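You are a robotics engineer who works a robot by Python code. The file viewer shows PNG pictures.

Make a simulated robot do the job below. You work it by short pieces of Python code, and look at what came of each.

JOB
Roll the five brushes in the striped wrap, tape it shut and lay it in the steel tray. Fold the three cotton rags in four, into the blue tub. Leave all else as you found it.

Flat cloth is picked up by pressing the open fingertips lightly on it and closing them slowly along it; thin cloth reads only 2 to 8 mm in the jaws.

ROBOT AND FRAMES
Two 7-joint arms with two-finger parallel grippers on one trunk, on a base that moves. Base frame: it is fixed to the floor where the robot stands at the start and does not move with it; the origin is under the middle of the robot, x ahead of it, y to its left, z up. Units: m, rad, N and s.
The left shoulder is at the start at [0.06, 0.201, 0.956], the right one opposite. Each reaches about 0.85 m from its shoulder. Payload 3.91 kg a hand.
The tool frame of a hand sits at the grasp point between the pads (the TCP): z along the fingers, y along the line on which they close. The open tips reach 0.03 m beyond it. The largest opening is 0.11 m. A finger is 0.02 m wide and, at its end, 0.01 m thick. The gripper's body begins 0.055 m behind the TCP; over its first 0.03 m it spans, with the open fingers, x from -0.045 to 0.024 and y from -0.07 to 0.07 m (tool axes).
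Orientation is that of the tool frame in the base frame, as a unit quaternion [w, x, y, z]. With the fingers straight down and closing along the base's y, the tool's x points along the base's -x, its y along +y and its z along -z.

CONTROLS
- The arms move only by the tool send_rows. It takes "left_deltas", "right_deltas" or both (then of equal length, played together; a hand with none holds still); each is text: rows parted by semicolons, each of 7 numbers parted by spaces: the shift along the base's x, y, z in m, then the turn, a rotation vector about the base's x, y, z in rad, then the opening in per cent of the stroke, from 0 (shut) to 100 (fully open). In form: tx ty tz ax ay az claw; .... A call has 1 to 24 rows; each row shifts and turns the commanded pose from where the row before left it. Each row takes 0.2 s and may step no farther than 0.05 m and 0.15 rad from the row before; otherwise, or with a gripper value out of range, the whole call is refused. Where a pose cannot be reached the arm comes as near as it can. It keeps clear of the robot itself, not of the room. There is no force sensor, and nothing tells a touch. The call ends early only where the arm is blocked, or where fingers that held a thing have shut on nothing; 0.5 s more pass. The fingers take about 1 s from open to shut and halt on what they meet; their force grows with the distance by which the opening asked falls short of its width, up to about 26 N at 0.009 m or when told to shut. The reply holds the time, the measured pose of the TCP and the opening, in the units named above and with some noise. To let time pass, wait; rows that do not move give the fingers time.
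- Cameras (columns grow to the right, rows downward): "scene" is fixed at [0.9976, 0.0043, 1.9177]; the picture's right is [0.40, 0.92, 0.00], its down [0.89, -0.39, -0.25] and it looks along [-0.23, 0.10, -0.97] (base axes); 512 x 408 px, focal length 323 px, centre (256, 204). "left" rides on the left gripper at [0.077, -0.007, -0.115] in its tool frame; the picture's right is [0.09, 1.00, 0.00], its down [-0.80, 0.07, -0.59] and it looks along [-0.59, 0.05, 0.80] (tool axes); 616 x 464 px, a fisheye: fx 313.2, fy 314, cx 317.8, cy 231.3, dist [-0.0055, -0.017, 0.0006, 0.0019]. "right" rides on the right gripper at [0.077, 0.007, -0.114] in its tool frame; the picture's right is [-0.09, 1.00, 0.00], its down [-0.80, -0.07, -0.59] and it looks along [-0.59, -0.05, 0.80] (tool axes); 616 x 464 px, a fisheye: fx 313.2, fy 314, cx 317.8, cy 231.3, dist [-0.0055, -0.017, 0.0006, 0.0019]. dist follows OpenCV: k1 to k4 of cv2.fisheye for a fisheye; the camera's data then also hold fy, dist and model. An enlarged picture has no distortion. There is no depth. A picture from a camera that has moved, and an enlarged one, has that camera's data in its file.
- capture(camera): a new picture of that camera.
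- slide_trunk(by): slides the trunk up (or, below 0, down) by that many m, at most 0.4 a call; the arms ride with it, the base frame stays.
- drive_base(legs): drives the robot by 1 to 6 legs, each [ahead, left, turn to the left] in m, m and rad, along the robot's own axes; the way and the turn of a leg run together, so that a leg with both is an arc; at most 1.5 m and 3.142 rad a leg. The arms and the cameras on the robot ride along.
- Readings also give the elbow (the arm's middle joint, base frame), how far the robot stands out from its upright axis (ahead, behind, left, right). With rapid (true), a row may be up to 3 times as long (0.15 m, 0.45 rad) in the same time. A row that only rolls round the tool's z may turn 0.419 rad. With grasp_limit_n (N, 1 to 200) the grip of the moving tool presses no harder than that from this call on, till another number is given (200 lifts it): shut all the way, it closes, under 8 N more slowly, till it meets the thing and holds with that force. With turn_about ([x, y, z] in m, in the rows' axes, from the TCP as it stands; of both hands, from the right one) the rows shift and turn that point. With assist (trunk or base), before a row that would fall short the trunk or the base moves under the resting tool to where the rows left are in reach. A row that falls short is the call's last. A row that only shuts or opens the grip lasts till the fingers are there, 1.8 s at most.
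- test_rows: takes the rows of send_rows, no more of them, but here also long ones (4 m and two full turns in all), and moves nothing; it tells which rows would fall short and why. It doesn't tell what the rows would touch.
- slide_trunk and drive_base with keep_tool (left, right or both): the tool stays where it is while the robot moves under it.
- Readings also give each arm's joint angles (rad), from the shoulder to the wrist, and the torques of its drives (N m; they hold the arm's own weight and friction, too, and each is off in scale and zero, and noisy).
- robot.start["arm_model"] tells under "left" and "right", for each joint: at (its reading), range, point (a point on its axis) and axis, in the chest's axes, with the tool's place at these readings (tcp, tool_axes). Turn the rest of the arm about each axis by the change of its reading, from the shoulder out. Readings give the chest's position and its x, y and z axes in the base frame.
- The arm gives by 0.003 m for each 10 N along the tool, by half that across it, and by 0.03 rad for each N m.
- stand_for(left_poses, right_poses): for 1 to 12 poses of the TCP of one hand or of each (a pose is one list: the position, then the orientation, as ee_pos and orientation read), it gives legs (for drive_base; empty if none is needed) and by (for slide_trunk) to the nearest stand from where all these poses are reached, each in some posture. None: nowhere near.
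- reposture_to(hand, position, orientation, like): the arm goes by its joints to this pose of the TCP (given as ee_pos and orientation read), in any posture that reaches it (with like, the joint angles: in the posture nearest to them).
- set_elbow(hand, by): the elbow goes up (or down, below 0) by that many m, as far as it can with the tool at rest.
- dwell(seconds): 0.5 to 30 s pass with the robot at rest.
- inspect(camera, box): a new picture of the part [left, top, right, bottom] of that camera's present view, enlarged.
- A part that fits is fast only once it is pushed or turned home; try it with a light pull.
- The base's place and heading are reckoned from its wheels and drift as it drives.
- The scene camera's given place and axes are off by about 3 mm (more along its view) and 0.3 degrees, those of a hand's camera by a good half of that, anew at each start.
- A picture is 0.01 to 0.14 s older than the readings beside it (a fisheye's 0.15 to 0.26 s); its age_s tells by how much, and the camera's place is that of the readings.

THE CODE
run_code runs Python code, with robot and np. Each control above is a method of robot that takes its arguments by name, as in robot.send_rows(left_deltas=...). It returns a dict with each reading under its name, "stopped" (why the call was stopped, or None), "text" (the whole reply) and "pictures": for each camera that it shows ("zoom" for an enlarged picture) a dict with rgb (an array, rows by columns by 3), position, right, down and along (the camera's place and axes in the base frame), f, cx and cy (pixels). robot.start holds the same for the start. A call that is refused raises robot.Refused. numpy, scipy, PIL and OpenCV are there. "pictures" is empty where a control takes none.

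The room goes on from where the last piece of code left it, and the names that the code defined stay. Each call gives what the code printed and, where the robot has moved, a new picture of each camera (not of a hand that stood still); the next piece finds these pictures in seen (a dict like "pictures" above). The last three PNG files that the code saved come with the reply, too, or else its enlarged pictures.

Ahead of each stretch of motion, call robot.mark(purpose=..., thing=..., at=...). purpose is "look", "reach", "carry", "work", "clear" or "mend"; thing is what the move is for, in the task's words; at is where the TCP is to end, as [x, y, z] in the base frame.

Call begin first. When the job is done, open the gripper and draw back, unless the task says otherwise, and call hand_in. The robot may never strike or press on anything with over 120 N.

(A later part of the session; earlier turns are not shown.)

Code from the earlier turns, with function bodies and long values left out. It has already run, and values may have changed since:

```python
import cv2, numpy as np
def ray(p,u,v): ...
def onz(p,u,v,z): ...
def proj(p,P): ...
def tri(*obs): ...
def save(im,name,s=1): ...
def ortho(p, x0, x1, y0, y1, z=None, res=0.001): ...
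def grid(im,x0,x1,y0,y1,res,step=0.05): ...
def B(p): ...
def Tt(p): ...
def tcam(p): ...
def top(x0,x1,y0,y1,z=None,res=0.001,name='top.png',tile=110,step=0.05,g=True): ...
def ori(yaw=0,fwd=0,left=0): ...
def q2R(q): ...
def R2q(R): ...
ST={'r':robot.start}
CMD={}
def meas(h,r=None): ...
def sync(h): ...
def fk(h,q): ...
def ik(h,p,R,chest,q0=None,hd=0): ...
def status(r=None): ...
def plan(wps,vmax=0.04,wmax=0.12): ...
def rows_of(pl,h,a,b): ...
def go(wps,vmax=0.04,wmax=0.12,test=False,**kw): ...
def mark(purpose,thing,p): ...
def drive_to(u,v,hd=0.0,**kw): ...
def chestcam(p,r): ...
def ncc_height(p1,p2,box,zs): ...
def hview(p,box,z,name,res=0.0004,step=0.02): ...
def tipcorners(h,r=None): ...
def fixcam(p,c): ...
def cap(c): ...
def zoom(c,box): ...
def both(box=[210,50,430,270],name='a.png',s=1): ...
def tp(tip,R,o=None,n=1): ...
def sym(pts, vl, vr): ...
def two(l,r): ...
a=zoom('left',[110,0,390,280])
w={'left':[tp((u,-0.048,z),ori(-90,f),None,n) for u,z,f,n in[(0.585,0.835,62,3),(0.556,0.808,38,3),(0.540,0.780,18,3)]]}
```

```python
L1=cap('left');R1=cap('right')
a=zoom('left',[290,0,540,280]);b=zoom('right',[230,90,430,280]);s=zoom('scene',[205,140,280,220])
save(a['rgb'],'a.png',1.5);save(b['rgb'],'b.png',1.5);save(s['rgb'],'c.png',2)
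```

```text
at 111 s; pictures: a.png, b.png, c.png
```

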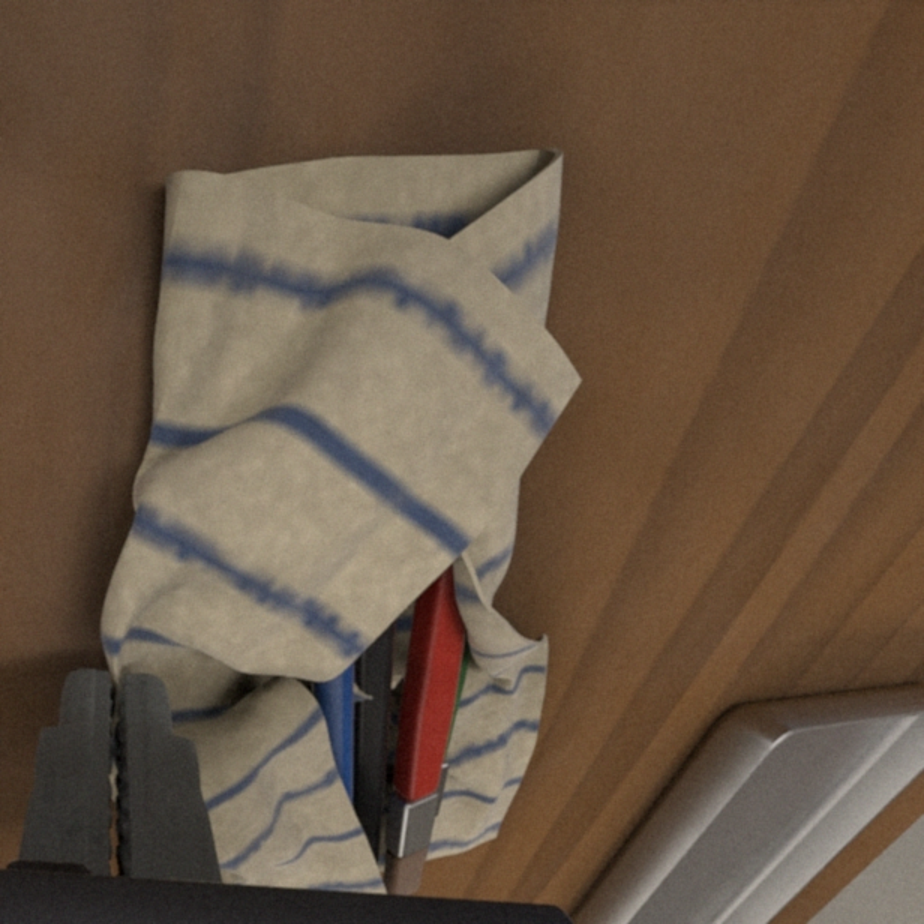

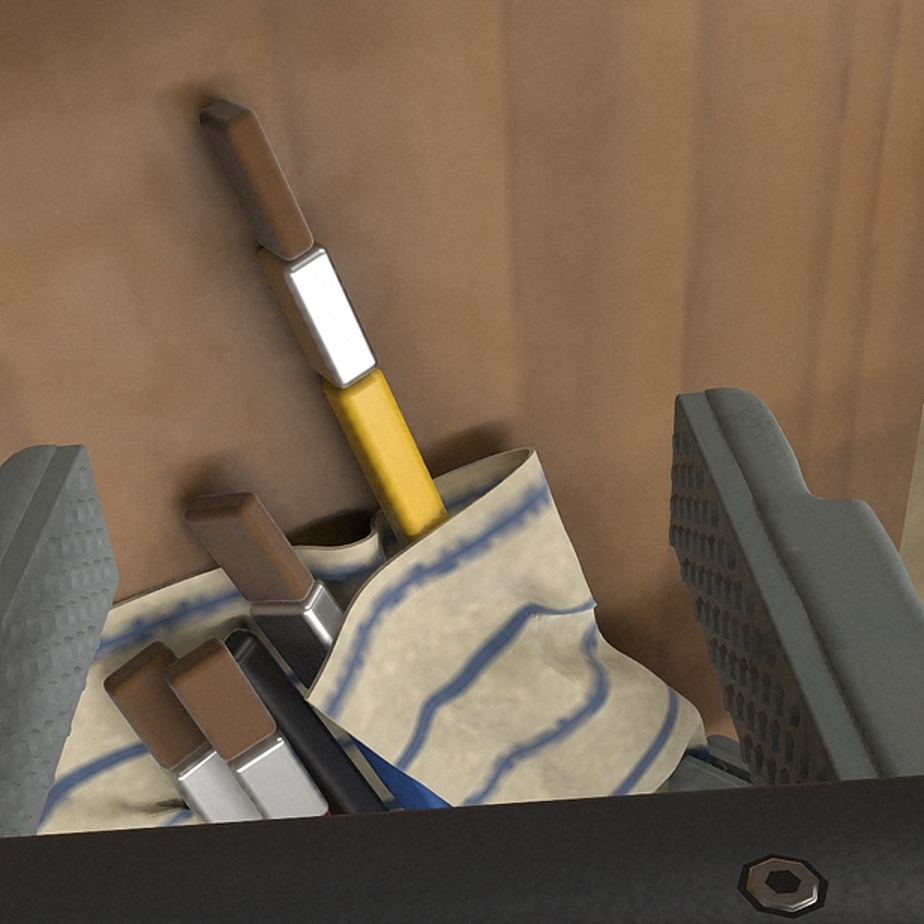

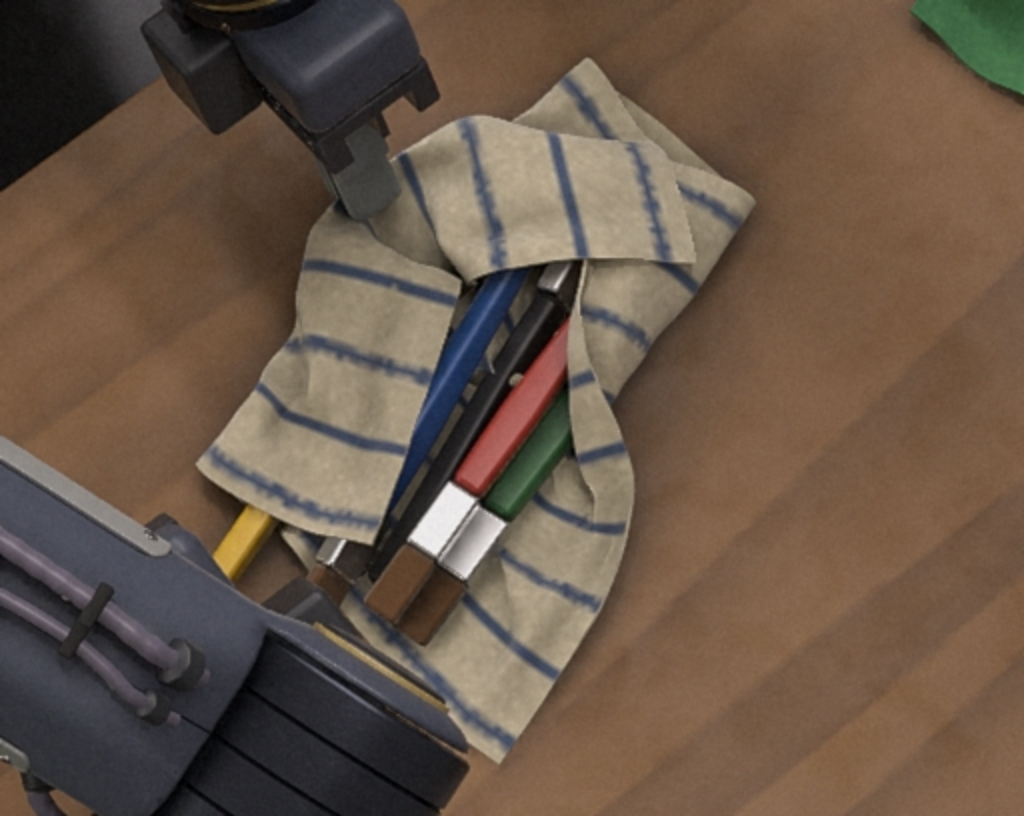

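```python
print('L corner',*tri((a,581/1.5,379/1.5),(s,695/2,262/2)))
print('R corner',*tri((b,305/1.5,697/1.5),(s,375/2,544/2)))
print('R fold',*tri((b,534/1.5,449/1.5),(s,197/2,465/2)))
print('blue head',*tri((b,225/1.5,495/1.5),(s,305/2,600/2)),'red head',*tri((b,200/1.5,650/1.5),(s,385/2,615/2)))
a2=zoom('left',[400,140,500,240]);s2=zoom('scene',[228,155,258,185])
save(a2['rgb'],'a.png',1.4);save(s2['rgb'],'b.png',1.6)
print(robot.capture(camera='left')['text'][:200])
```

```text
L corner [0.6359 0.0268 0.7887] [0.0009, 0.0009]
R corner [ 0.6479 -0.1296  0.7857] [0.001, 0.001]
R fold [ 0.5786 -0.1598  0.7682] [0.0009, 0.0009]
blue head [ 0.6407 -0.1581  0.7434] [0.0045, 0.0045] red head [ 0.6663 -0.1416  0.7731] [0.0004, 0.0004]
taken
at 114 s; pictures: a.png, b.png
```

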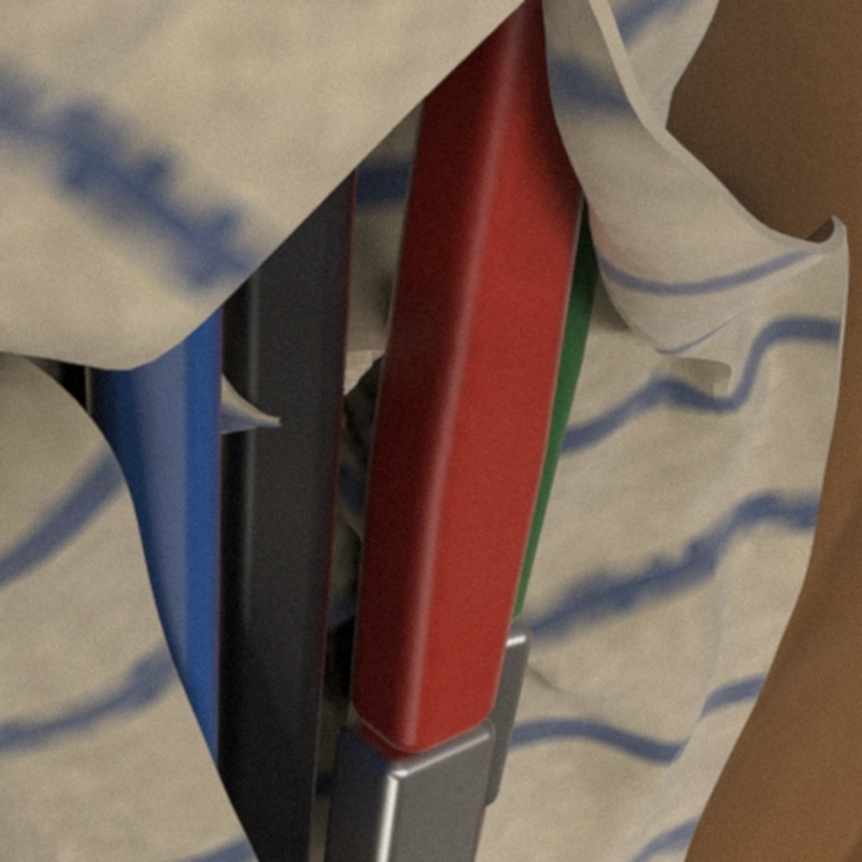

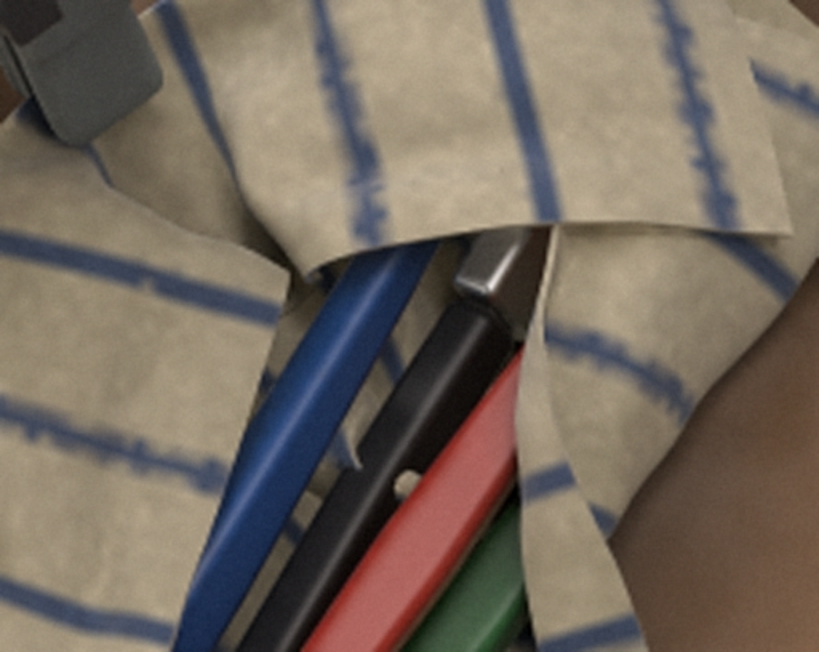

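```python
mark('mend','striped wrap',(0.58,0.06,0.87))
w={'left':[tp((0.540,-0.048,0.780),ori(-90,18),0.03),tp((0.525,-0.046,0.80),ori(-90,12),0.03,2),((0.545,0.0,0.865),ori(-88,5),0.035,2),((0.585,0.075,0.875),ori(-85,0),0.035,2)]}
go(w);status()
t=top(0.44,0.80,-0.30,0.12,z=0.77,res=0.0004,name='a.png',tile=75,step=0.02)
```

```text
left p [0.5833 0.0744 0.8746] err [-1.7 -0.6 -0.4] rerr [ 0.2 -0.1  0. ] w 0.035 q [-0.17  0.47  0.14  1.88 -0.5   0.96 -0.86] tq [-4.71, -8.46, 2.52, -4.58, 0.06, -0.04, -0.09]
right p [ 0.675  -0.2153  0.8899] err [-0.  -0.3 -0.1] rerr [ 0.2 -0.   0.2] w 0.07 q [-0.03  0.91  0.22  1.08 -0.37  1.73 -1.22] tq [-6.11, -18.23, 3.1, -4.99, 0.19, 0.49, -0.03]
chest [ 0.1643 -0.0596  0.966 ] hd 0.0027 t 116.3 stopped None
at 116 s; pictures: scene, left, a.png
```

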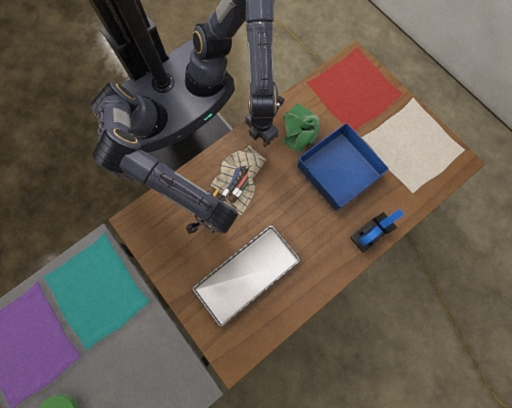

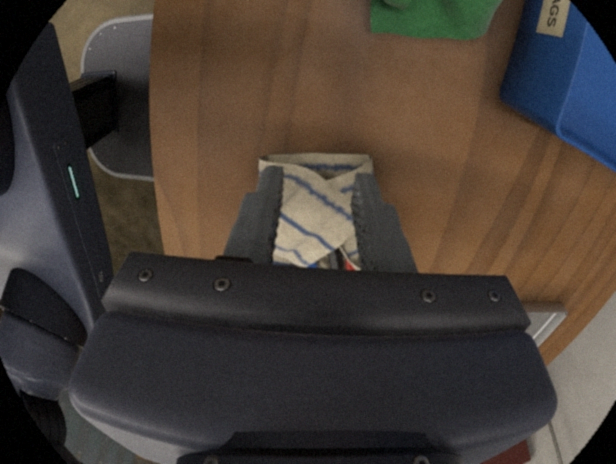

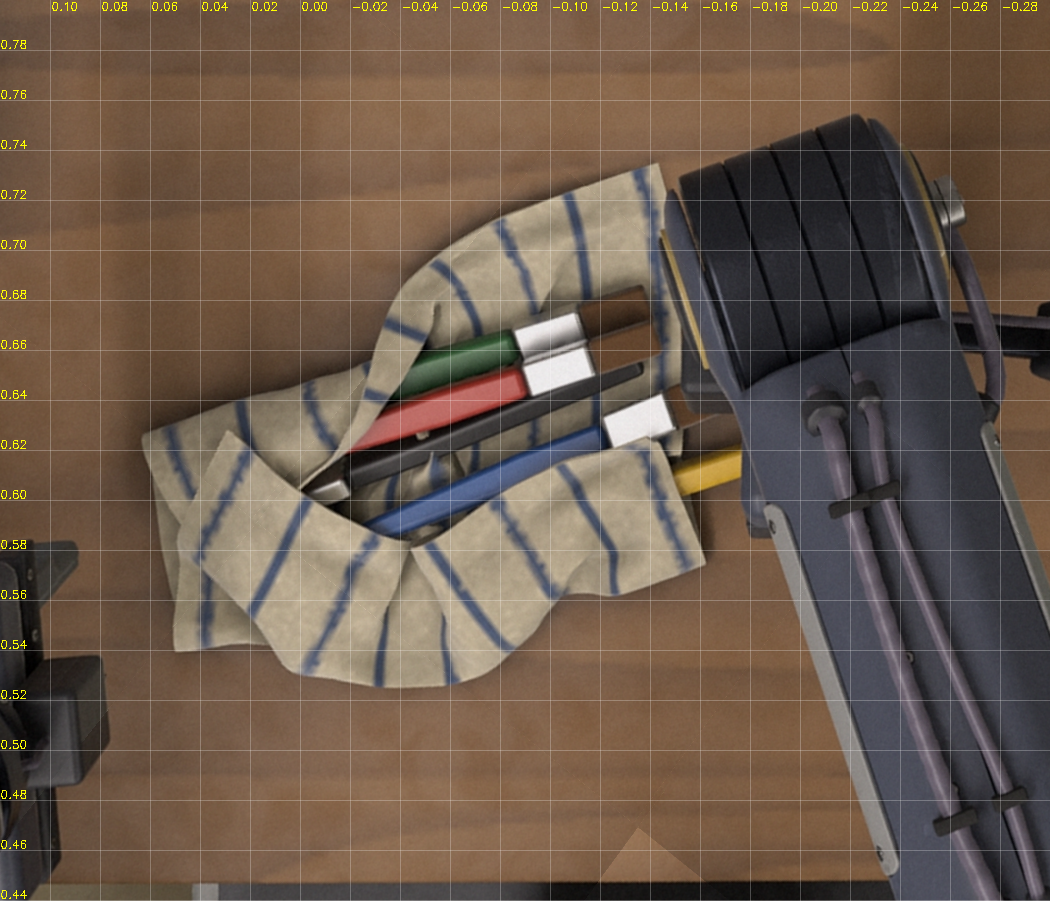

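```python
mark('mend','striped wrap',(0.559,-0.036,0.7915))
w={'left':[((0.562,-0.02,0.845),ori(-86),0.027),((0.5595,-0.036,0.815),ori(-84),0.025,2),((0.5595,-0.036,0.7915),None,None,3),(None,None,None,1),((0.556,-0.036,0.7915),None,0.0,3)]}
go(w,grasp_limit_n=12);status()
a=zoom('left',[190,30,450,280]);save(a['rgb'],'a.png',1.3)
```

```text
left p [ 0.556  -0.0374  0.7929] err [-0.  -1.4  1.4] rerr [ 0.2 -0.3  0.1] w 0.0 q [-0.42  0.76  0.11  1.9  -0.59  0.74 -0.48] tq [-4.79, -8.48, 2.0, -2.28, 0.1, 0.03, -0.04]
right p [ 0.675  -0.2155  0.8898] err [ 0.  -0.5 -0.2] rerr [ 0.2 -0.   0.2] w 0.07 q [-0.03  0.91  0.22  1.08 -0.37  1.73 -1.22] tq [-5.92, -17.68, 3.21, -5.15, 0.2, 0.47, -0.04]
chest [ 0.1643 -0.0599  0.9661] hd 0.0027 t 120.0 stopped None
at 120 s; pictures: scene, left, a.png
```

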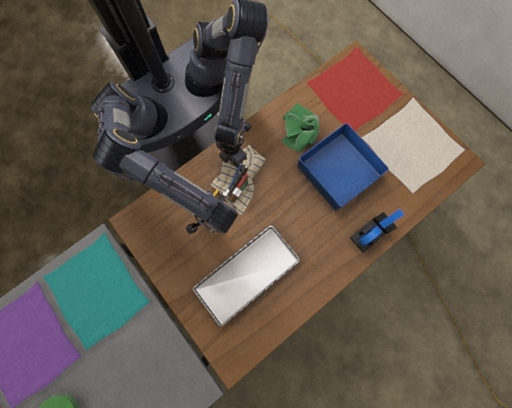

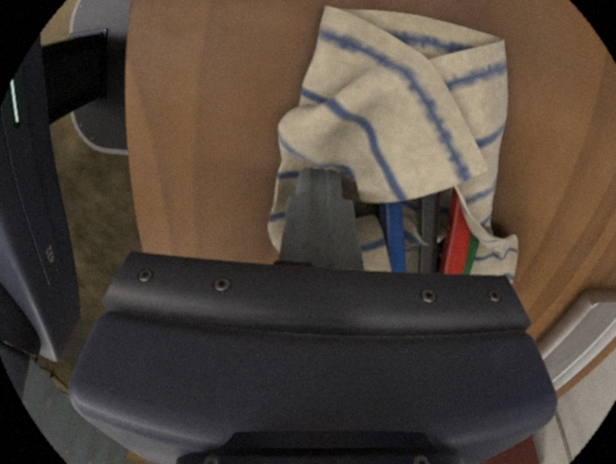

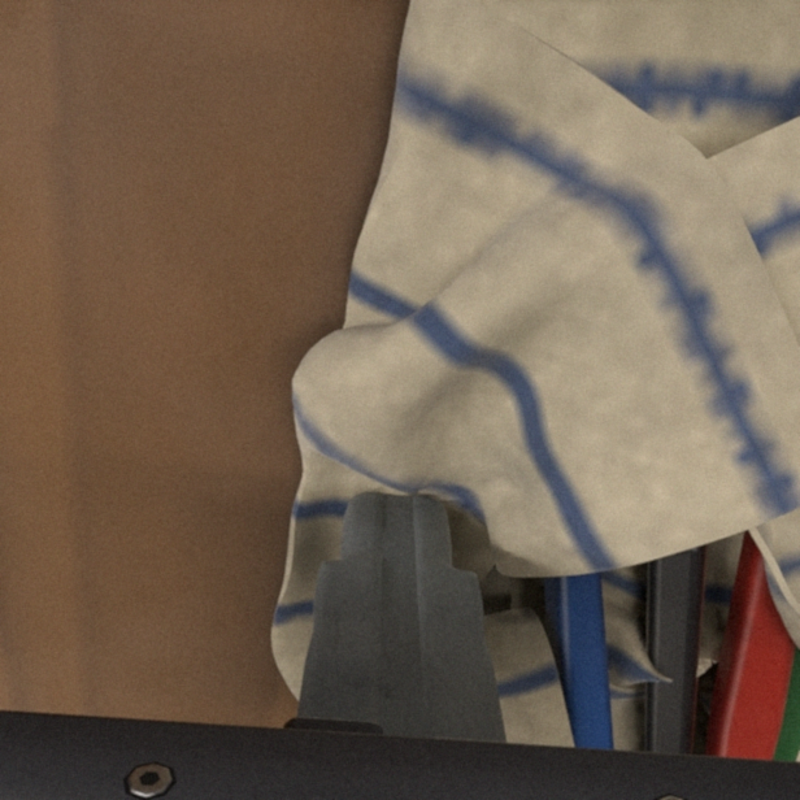

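```python
mark('mend','striped wrap',(0.505,-0.04,0.792))
go({'left':[((0.530,-0.038,0.792),None,None,4)]});status()
t=top(0.44,0.80,-0.30,0.12,z=0.77,res=0.0004,name='a.png',tile=75,step=0.02)
```

```text
left p [ 0.5303 -0.0394  0.7929] err [ 0.3 -1.4  0.9] rerr [ 0.2 -0.3  0.1] w 0.0 q [-0.46  0.73  0.1   1.98 -0.6   0.7  -0.41] tq [-4.9, -7.84, 2.27, -2.01, 0.26, 0.04, 0.04]
right p [ 0.6751 -0.2155  0.8898] err [ 0.1 -0.5 -0.2] rerr [ 0.2 -0.   0.2] w 0.07 q [-0.03  0.91  0.22  1.08 -0.37  1.73 -1.22] tq [-5.93, -17.66, 3.18, -5.15, 0.18, 0.43, -0.03]
chest [ 0.1643 -0.0599  0.9661] hd 0.0027 t 121.2 stopped None
at 121 s; pictures: scene, left, a.png
```

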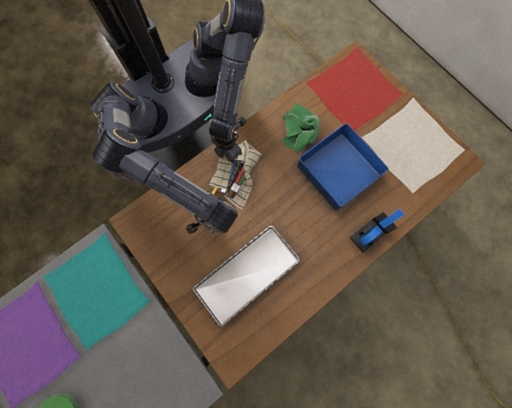

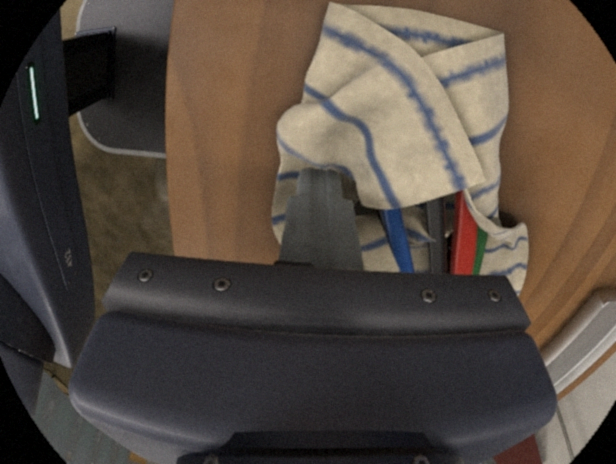

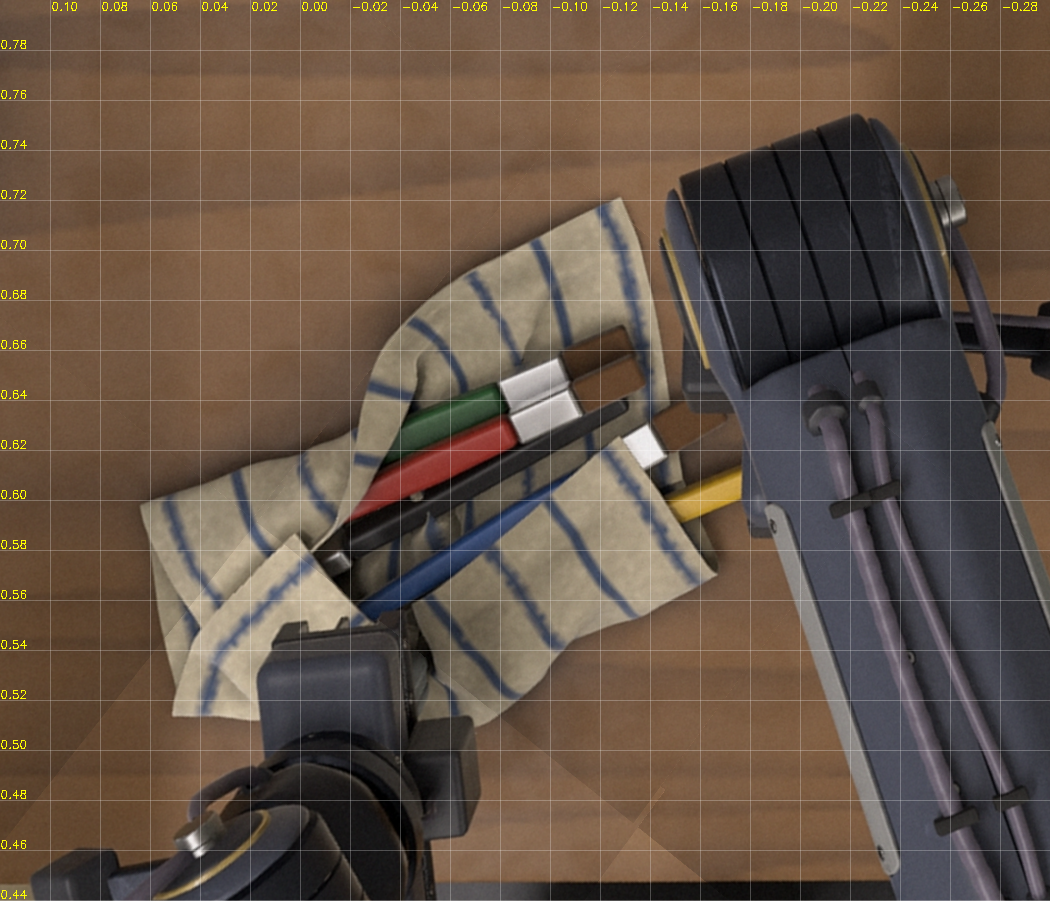

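```python
mark('mend','yellow and blue brushes',(0.620,-0.165,0.835))
w={'right':[((0.635,-0.185,0.86),ori(108,-8),0.06),((0.620,-0.165,0.835),ori(115,0),0.056)]}
go(w,test=True);go(w);status()
R1=cap('right');a=zoom('right',[200,30,440,270]);hview(a,(0.52,0.72,-0.28,-0.06),0.770,'a.png',res=0.00025,step=0.01)
```

```text
6 rows: every row is in reach
left p [ 0.5299 -0.0393  0.7929] err [-0.1 -1.3  0.9] rerr [ 0.2 -0.3  0.1] w 0.0 q [-0.46  0.73  0.1   1.98 -0.6   0.7  -0.41] tq [-4.18, -8.97, 1.87, -2.06, 0.15, 0.13, -0.04]
right p [ 0.6197 -0.165   0.8348] err [-0.3  0.  -0.2] rerr [ 0.3 -0.2  0.1] w 0.0554 q [-0.07  0.66  0.29  1.77 -0.64  0.95 -1.26] tq [-4.39, -13.19, 3.6, -4.84, 0.08, 0.02, -0.04]
chest [ 0.164  -0.0599  0.9661] hd 0.0027 t 123.3 stopped None
at 123 s; pictures: scene, right, a.png
```

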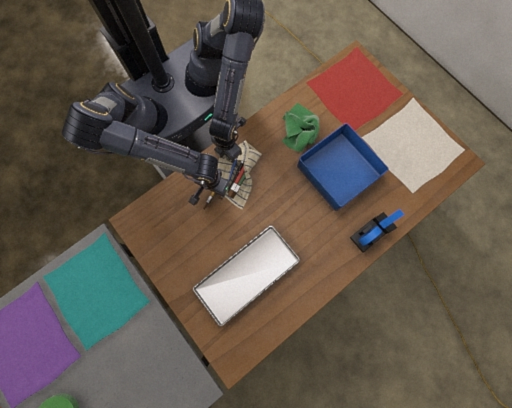

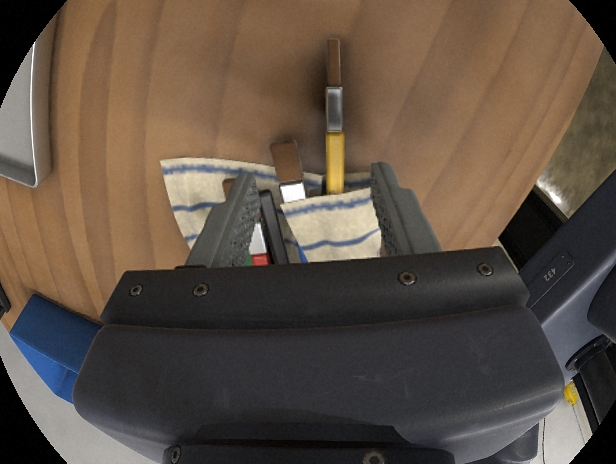

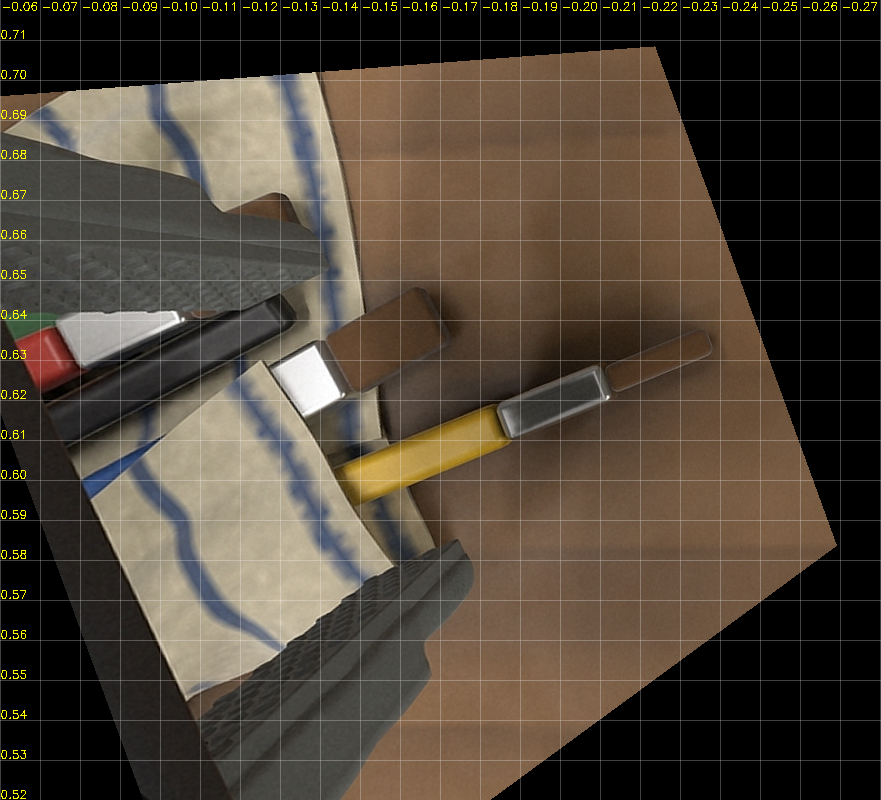

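```python
mark('mend','yellow and blue brushes',(0.625,-0.168,0.7945))
go({'right':[((0.625,-0.168,0.7945),ori(114),0.058,3),(None,None,0.0)]},grasp_limit_n=8);status()
assert 0.015<ST['r']['right_width']<0.04
mark('mend','yellow and blue brushes',(0.69,-0.32,0.80))
go({'right':[((0.636,-0.193,0.797),None,None,2),((0.690,-0.325,0.803),None,None,5)]});status()
t=top(0.44,0.80,-0.45,0.12,z=0.77,res=0.0005,name='a.png',tile=90,step=0.02)
```

```text
left p [ 0.5298 -0.0393  0.7929] err [-0.2 -1.3  0.9] rerr [ 0.1 -0.2  0.1] w 0.0 q [-0.46  0.73  0.1   1.98 -0.6   0.7  -0.41] tq [-4.53, -8.38, 2.09, -2.09, 0.12, 0.05, 0.01]
right p [ 0.6249 -0.1683  0.7943] err [-0.1 -0.3 -0.2] rerr [-0.1  0.1 -0.1] w 0.0275 q [-0.06  0.75  0.24  1.77 -0.69  0.86 -1.22] tq [-4.86, -14.53, 3.55, -4.3, -0.01, -0.08, -0.04]
chest [ 0.164  -0.0599  0.9661] hd 0.0027 t 129.4 stopped None
left p [ 0.5297 -0.0396  0.7929] err [-0.3 -1.6  0.9] rerr [ 0.1 -0.2  0.1] w 0.0 q [-0.46  0.73  0.1   1.98 -0.6   0.7  -0.41] tq [-4.24, -8.31, 1.77, -2.21, 0.07, 0.01, -0.01]
right p [ 0.6901 -0.3263  0.8025] err [ 0.1 -1.3 -0.5] rerr [-0.1  0.1 -0.1] w 0.0275 q [ 0.26  0.73  0.25  1.52 -0.63  0.98 -1.69] tq [-4.85, -16.93, 3.47, -4.82, -0.06, 0.0, -0.08]
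chest [ 0.1641 -0.0602  0.9661] hd 0.0027 t 131.3 stopped None
at 132 s; pictures: scene, right, a.png
```

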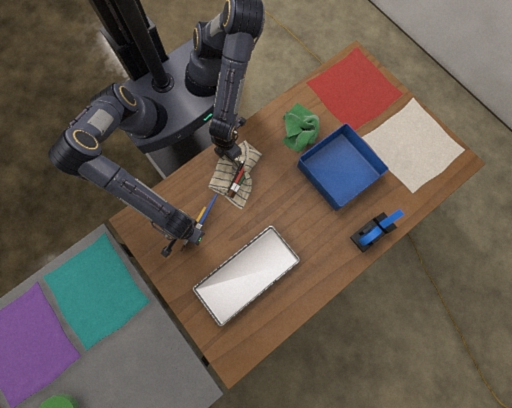

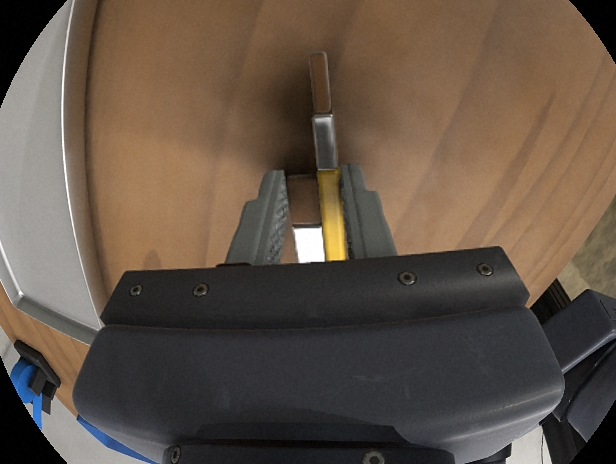

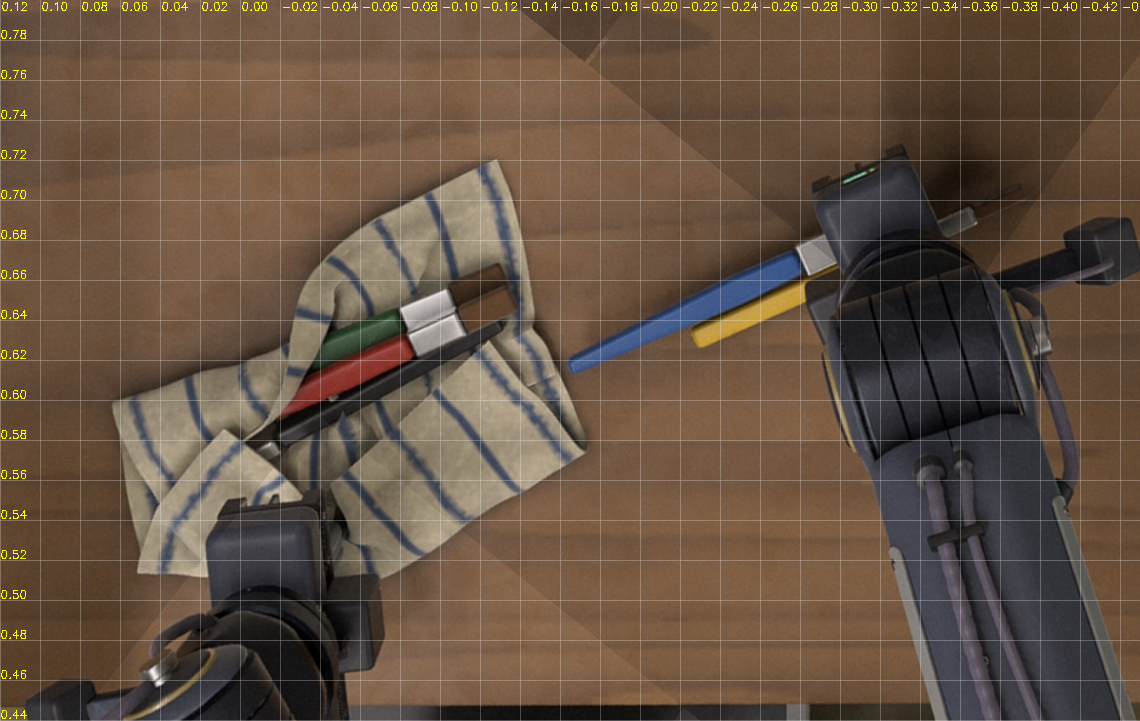

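```python
mark('mend','yellow and blue brushes',(0.57,-0.405,0.7935))
go({'right':[((0.665,-0.36,0.812),ori(106),None),((0.58,-0.40,0.808),ori(91),None),((0.57,-0.405,0.7938),ori(90),None,2),(None,None,0.045)]});status()
mark('mend','red, green and black brushes',(0.640,-0.102,0.835))
w={'right':[((0.571,-0.40,0.83),None,0.05,2),((0.62,-0.20,0.85),ori(108),0.052),((0.641,-0.105,0.835),ori(113,0,0),0.054)]}
go(w,test=True);go(w);status()
R1=cap('right');a=zoom('right',[200,30,440,270]);hview(a,(0.56,0.72,-0.20,0.0),0.771,'a.png',res=0.00025,step=0.01)
```

```text
left p [ 0.5296 -0.0397  0.7929] err [-0.4 -1.7  0.9] rerr [ 0.3 -0.2  0.1] w 0.0 q [-0.46  0.73  0.1   1.98 -0.6   0.71 -0.41] tq [-4.39, -8.82, 1.75, -2.09, 0.07, -0.02, -0.02]
right p [ 0.5696 -0.4062  0.793 ] err [-0.4 -1.2 -0.8] rerr [ 0.1 -0.2  0.1] w 0.0445 q [ 0.45  0.46  0.13  1.91 -0.59  0.74 -1.48] tq [-3.6, -12.73, 2.82, -4.2, 0.03, 0.0, -0.09]
chest [ 0.1637 -0.0603  0.9661] hd 0.0027 t 134.4 stopped None
11 rows: every row is in reach
left p [ 0.5296 -0.0395  0.7929] err [-0.4 -1.5  0.9] rerr [ 0.1 -0.2  0.1] w 0.0 q [-0.46  0.73  0.1   1.98 -0.6   0.7  -0.41] tq [-3.92, -8.74, 1.35, -1.97, 0.04, 0.02, -0.02]
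right p [ 0.6408 -0.1053  0.8347] err [-0.2 -0.3 -0.3] rerr [0.1 0.1 0. ] w 0.0534 q [-0.18  0.79  0.31  1.61 -0.65  1.02 -1.14] tq [-4.58, -15.61, 4.05, -4.56, -0.03, -0.16, -0.08]
chest [ 0.1641 -0.0598  0.9661] hd 0.0027 t 137.1 stopped None
at 137 s; pictures: scene, right, a.png
```

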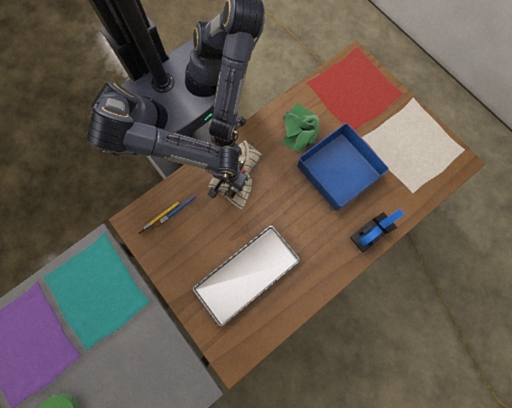

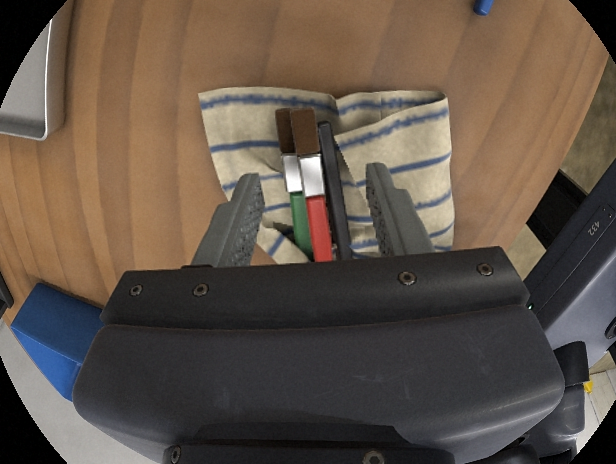

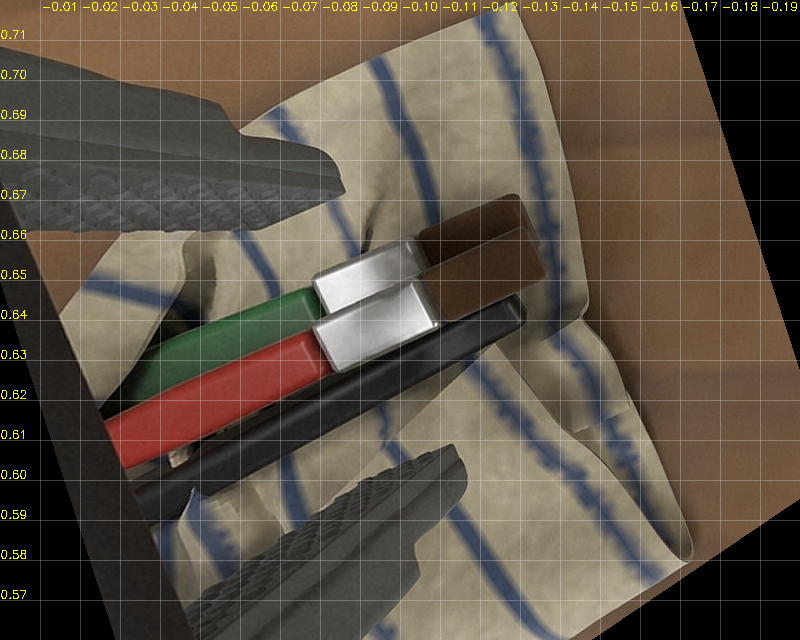

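```python
mark('mend','red, green and black brushes',(0.637,-0.095,0.795))
Rg=ori(113.5,-4.7,11)
w={'right':[tp((0.6355,-0.089,0.79),Rg,0.052,2),tp((0.6355,-0.089,0.7665),Rg,0.052,3),(None,None,0.0)]}
go(w,test=True);go(w,grasp_limit_n=7);status()
a=zoom('right',[200,30,440,270]);save(a['rgb'],'a.png',1.3)
```

```text
6 rows: every row is in reach
left p [ 0.5296 -0.0393  0.7929] err [-0.4 -1.3  0.9] rerr [ 0.1 -0.2  0.1] w 0.0 q [-0.46  0.73  0.1   1.98 -0.6   0.7  -0.41] tq [-3.97, -8.83, 1.51, -2.02, 0.05, 0.05, -0.01]
right p [ 0.6378 -0.095   0.796 ] err [-0.2 -0.3  0.2] rerr [ 0.   0.2 -0.1] w 0.0269 q [-0.03  0.87  0.38  1.61 -0.54  0.9  -1.28] tq [-5.45, -15.55, 4.56, -4.58, 0.2, -0.25, -0.01]
chest [ 0.1641 -0.0598  0.9661] hd 0.0027 t 140.5 stopped None
at 141 s; pictures: scene, right, a.png
```

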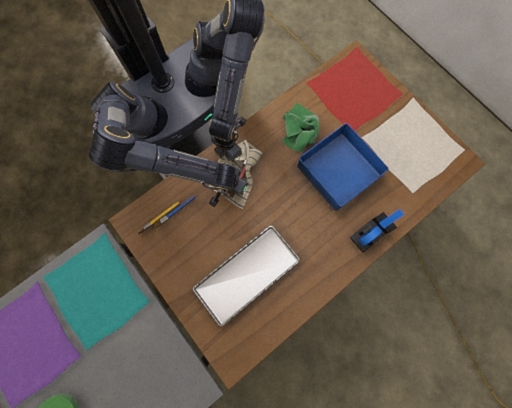

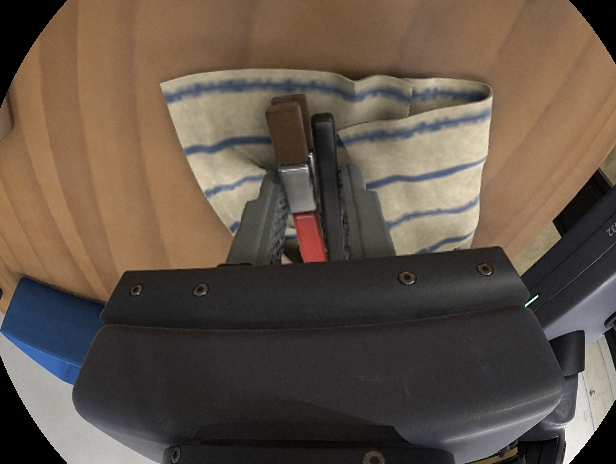

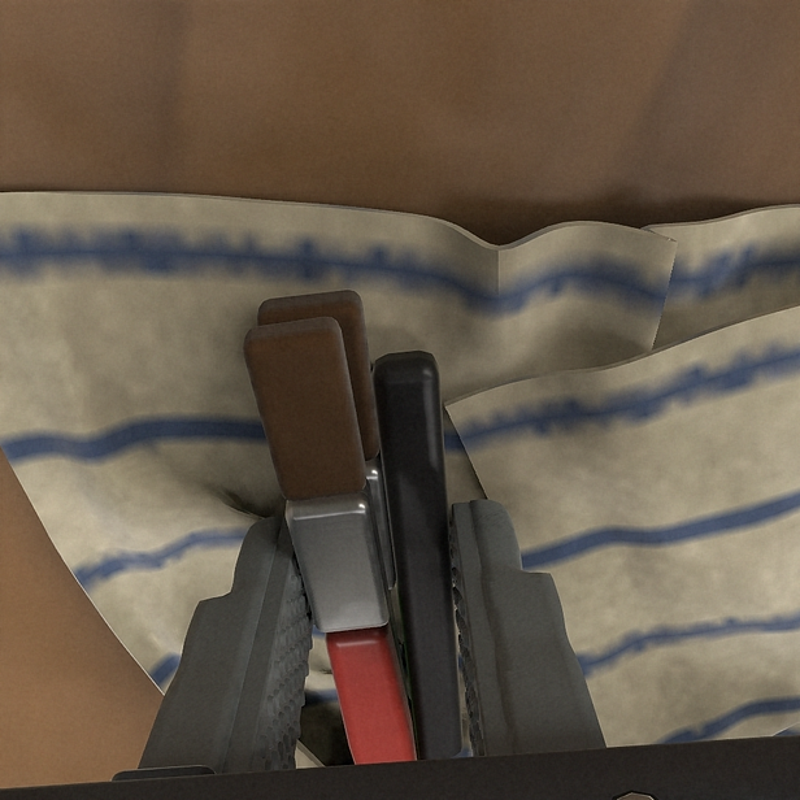

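```python
mark('mend','red, green and black brushes',(0.662,-0.15,0.80))
d=np.array([0.40,-0.917,0.0]);p0=CMD['right'][0].copy()
go({'right':[(p0+0.06*d+[0,0,0.004],None,None,6)],'left':[((0.530,-0.038,0.7915),None,None)]});status()
t=top(0.44,0.80,-0.30,0.12,z=0.77,res=0.0004,name='a.png',tile=75,step=0.02)
```

```text
left p [ 0.5299 -0.0396  0.7929] err [-0.1 -1.6  1.4] rerr [ 0.1 -0.3  0.1] w 0.0 q [-0.46  0.73  0.1   1.98 -0.6   0.7  -0.41] tq [-4.18, -8.5, 1.55, -1.75, 0.14, 0.21, -0.02]
right p [ 0.6618 -0.1501  0.7993] err [-0.1 -0.3 -0.5] rerr [0.1 0.2 0.1] w 0.0269 q [ 0.09  0.85  0.39  1.56 -0.53  0.96 -1.43] tq [-4.61, -16.91, 3.77, -5.8, -0.2, -0.47, 0.03]
chest [ 0.164  -0.0599  0.9661] hd 0.0027 t 142.2 stopped None
at 143 s; pictures: scene, right, a.png
```

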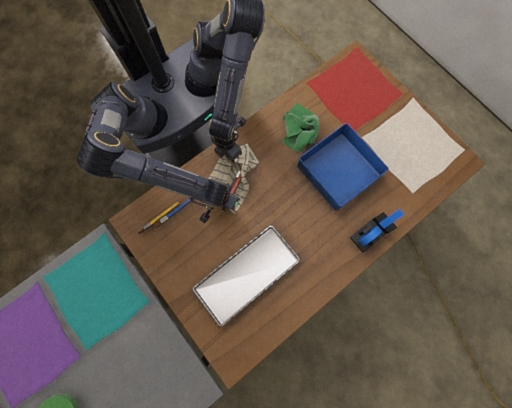

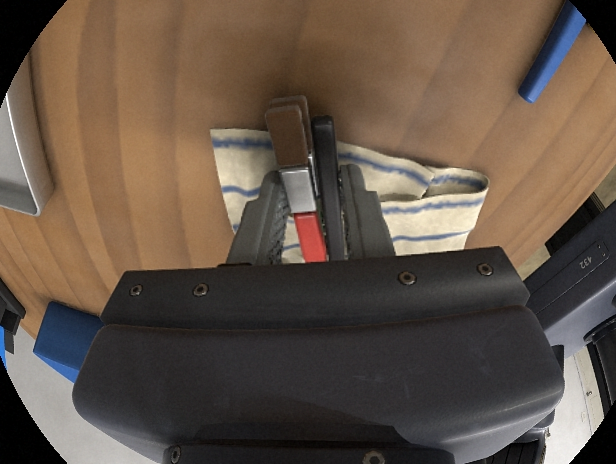

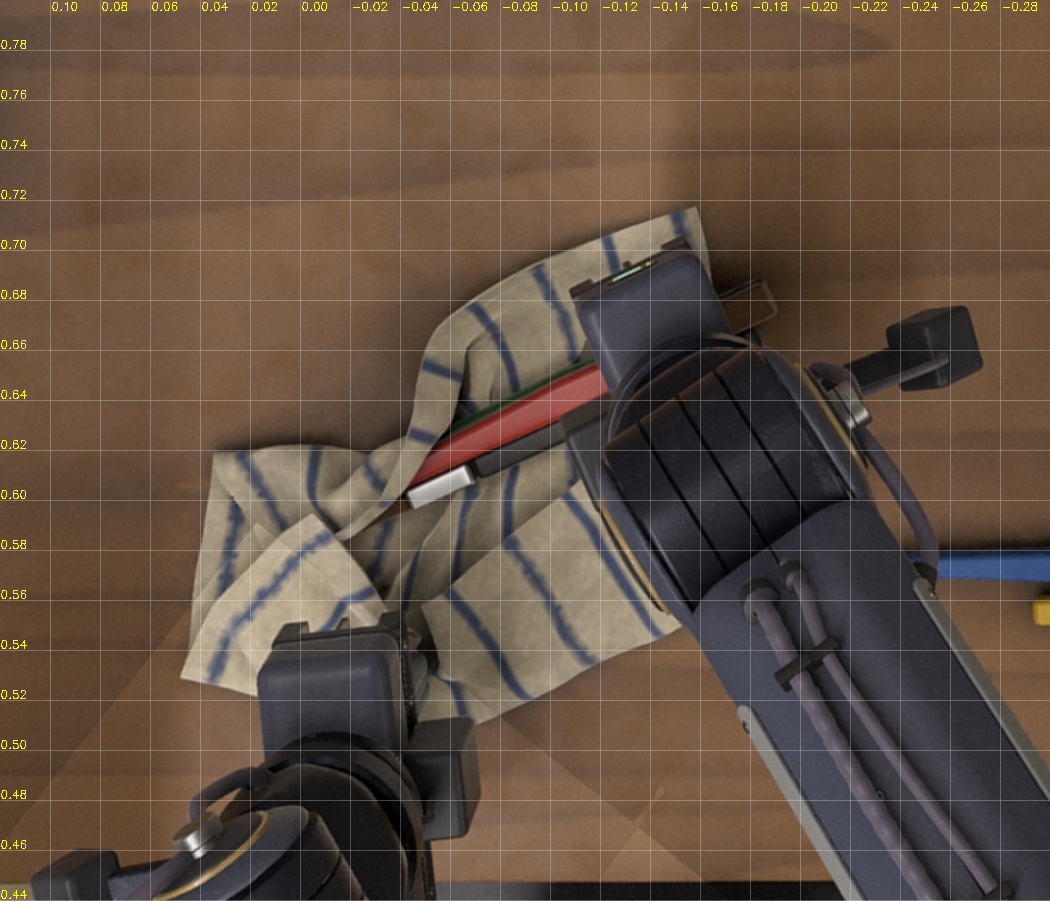

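```python
mark('mend','red, green and black brushes',(0.715,-0.28,0.80))
p0=CMD['right'][0].copy()
go({'right':[(p0+0.14*d+[0,0,0.003],None,None,9)]});status()
t=top(0.44,0.80,-0.45,0.12,z=0.77,res=0.0005,name='a.png',tile=90,step=0.02)
```

```text
left p [ 0.5298 -0.0399  0.7927] err [-0.2 -1.9  1.2] rerr [ 0.1 -0.2  0.1] w 0.0 q [-0.46  0.73  0.1   1.98 -0.6   0.7  -0.41] tq [-4.26, -8.54, 1.62, -2.48, 0.03, 0.13, 0.02]
right p [ 0.718  -0.2796  0.8024] err [ 0.1 -1.5 -0.4] rerr [ 0.1  0.1 -0.1] w 0.0265 q [ 0.31  0.87  0.39  1.31 -0.51  1.13 -1.75] tq [-5.92, -17.5, 4.49, -4.66, 0.25, 0.01, -0.06]
chest [ 0.1643 -0.0603  0.966 ] hd 0.0027 t 145.5 stopped None
at 147 s; pictures: scene, right, a.png
```

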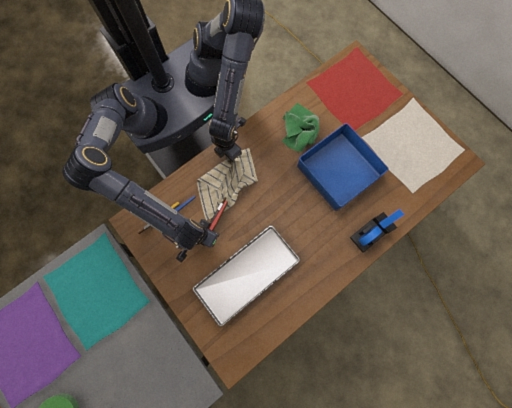

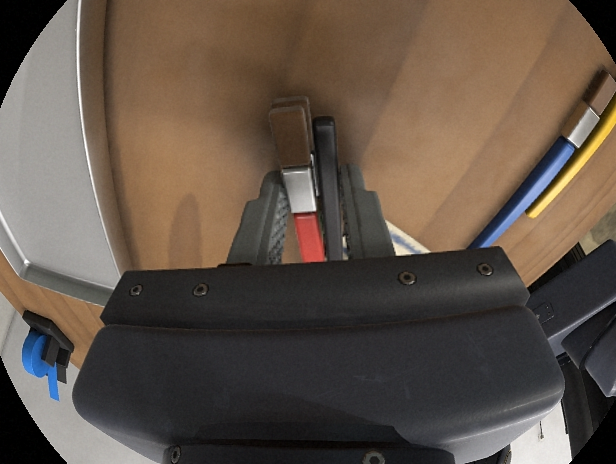

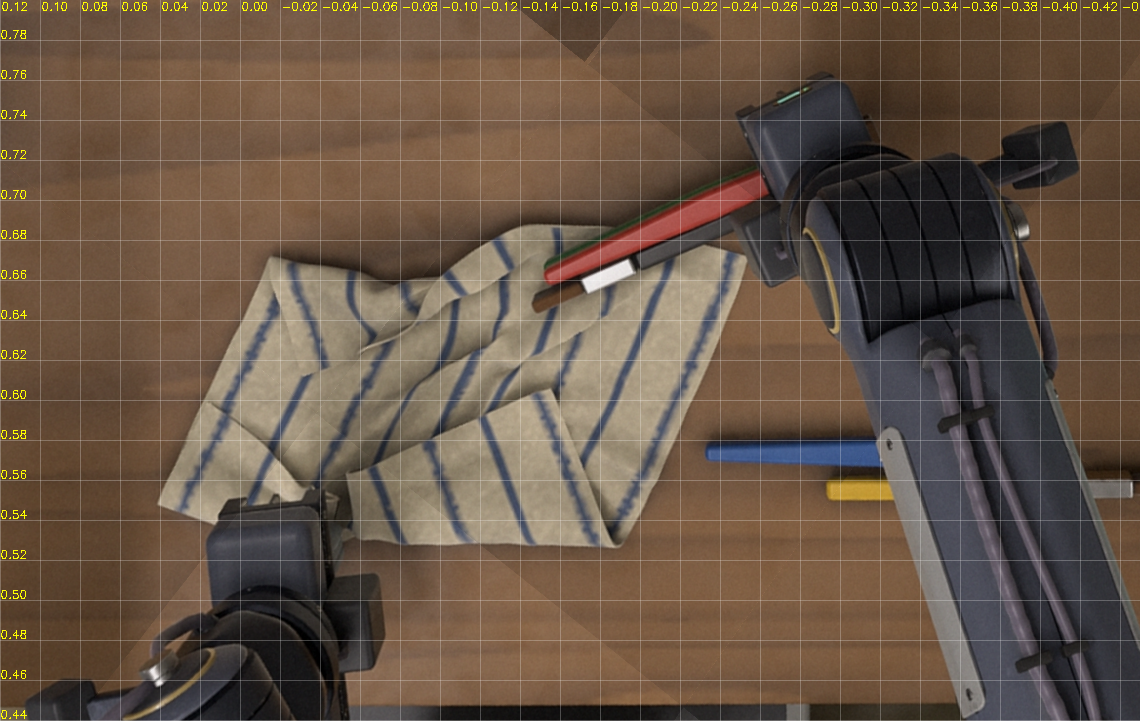

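```python
mark('mend','red, green and black brushes',(0.725,-0.42,0.794))
go({'right':[((0.735,-0.35,0.812),ori(103,-2.5,11.7),None,3),((0.728,-0.415,0.806),ori(90,0,12),None,3),((0.727,-0.42,0.7945),ori(90,0,12),None,2),(None,None,0.042)]});status()
mark('mend','striped wrap',(0.68,-0.25,0.86))
go({'right':[((0.727,-0.42,0.835),None,0.042,2),((0.70,-0.30,0.875),ori(80,0,3),0.036)]})
t=top(0.44,0.80,-0.5,0.12,z=0.765,res=0.0005,name='a.png',tile=90,step=0.02)
```

```text
left p [ 0.5297 -0.04    0.7927] err [-0.3 -2.   1.2] rerr [ 0.1 -0.2  0.1] w 0.0 q [-0.46  0.74  0.1   1.98 -0.6   0.7  -0.41] tq [-4.45, -8.79, 1.63, -2.27, 0.07, 0.02, 0.06]
right p [ 0.7272 -0.4214  0.7939] err [ 0.2 -1.4 -0.6] rerr [-0.2 -0.2 -0.1] w 0.0415 q [ 0.53  0.86  0.35  1.17 -0.44  1.13 -1.68] tq [-5.73, -18.83, 3.89, -4.75, 0.16, -0.05, -0.05]
chest [ 0.1642 -0.0606  0.9669] hd 0.0027 t 148.9 stopped None
at 151 s; pictures: scene, right, a.png
```

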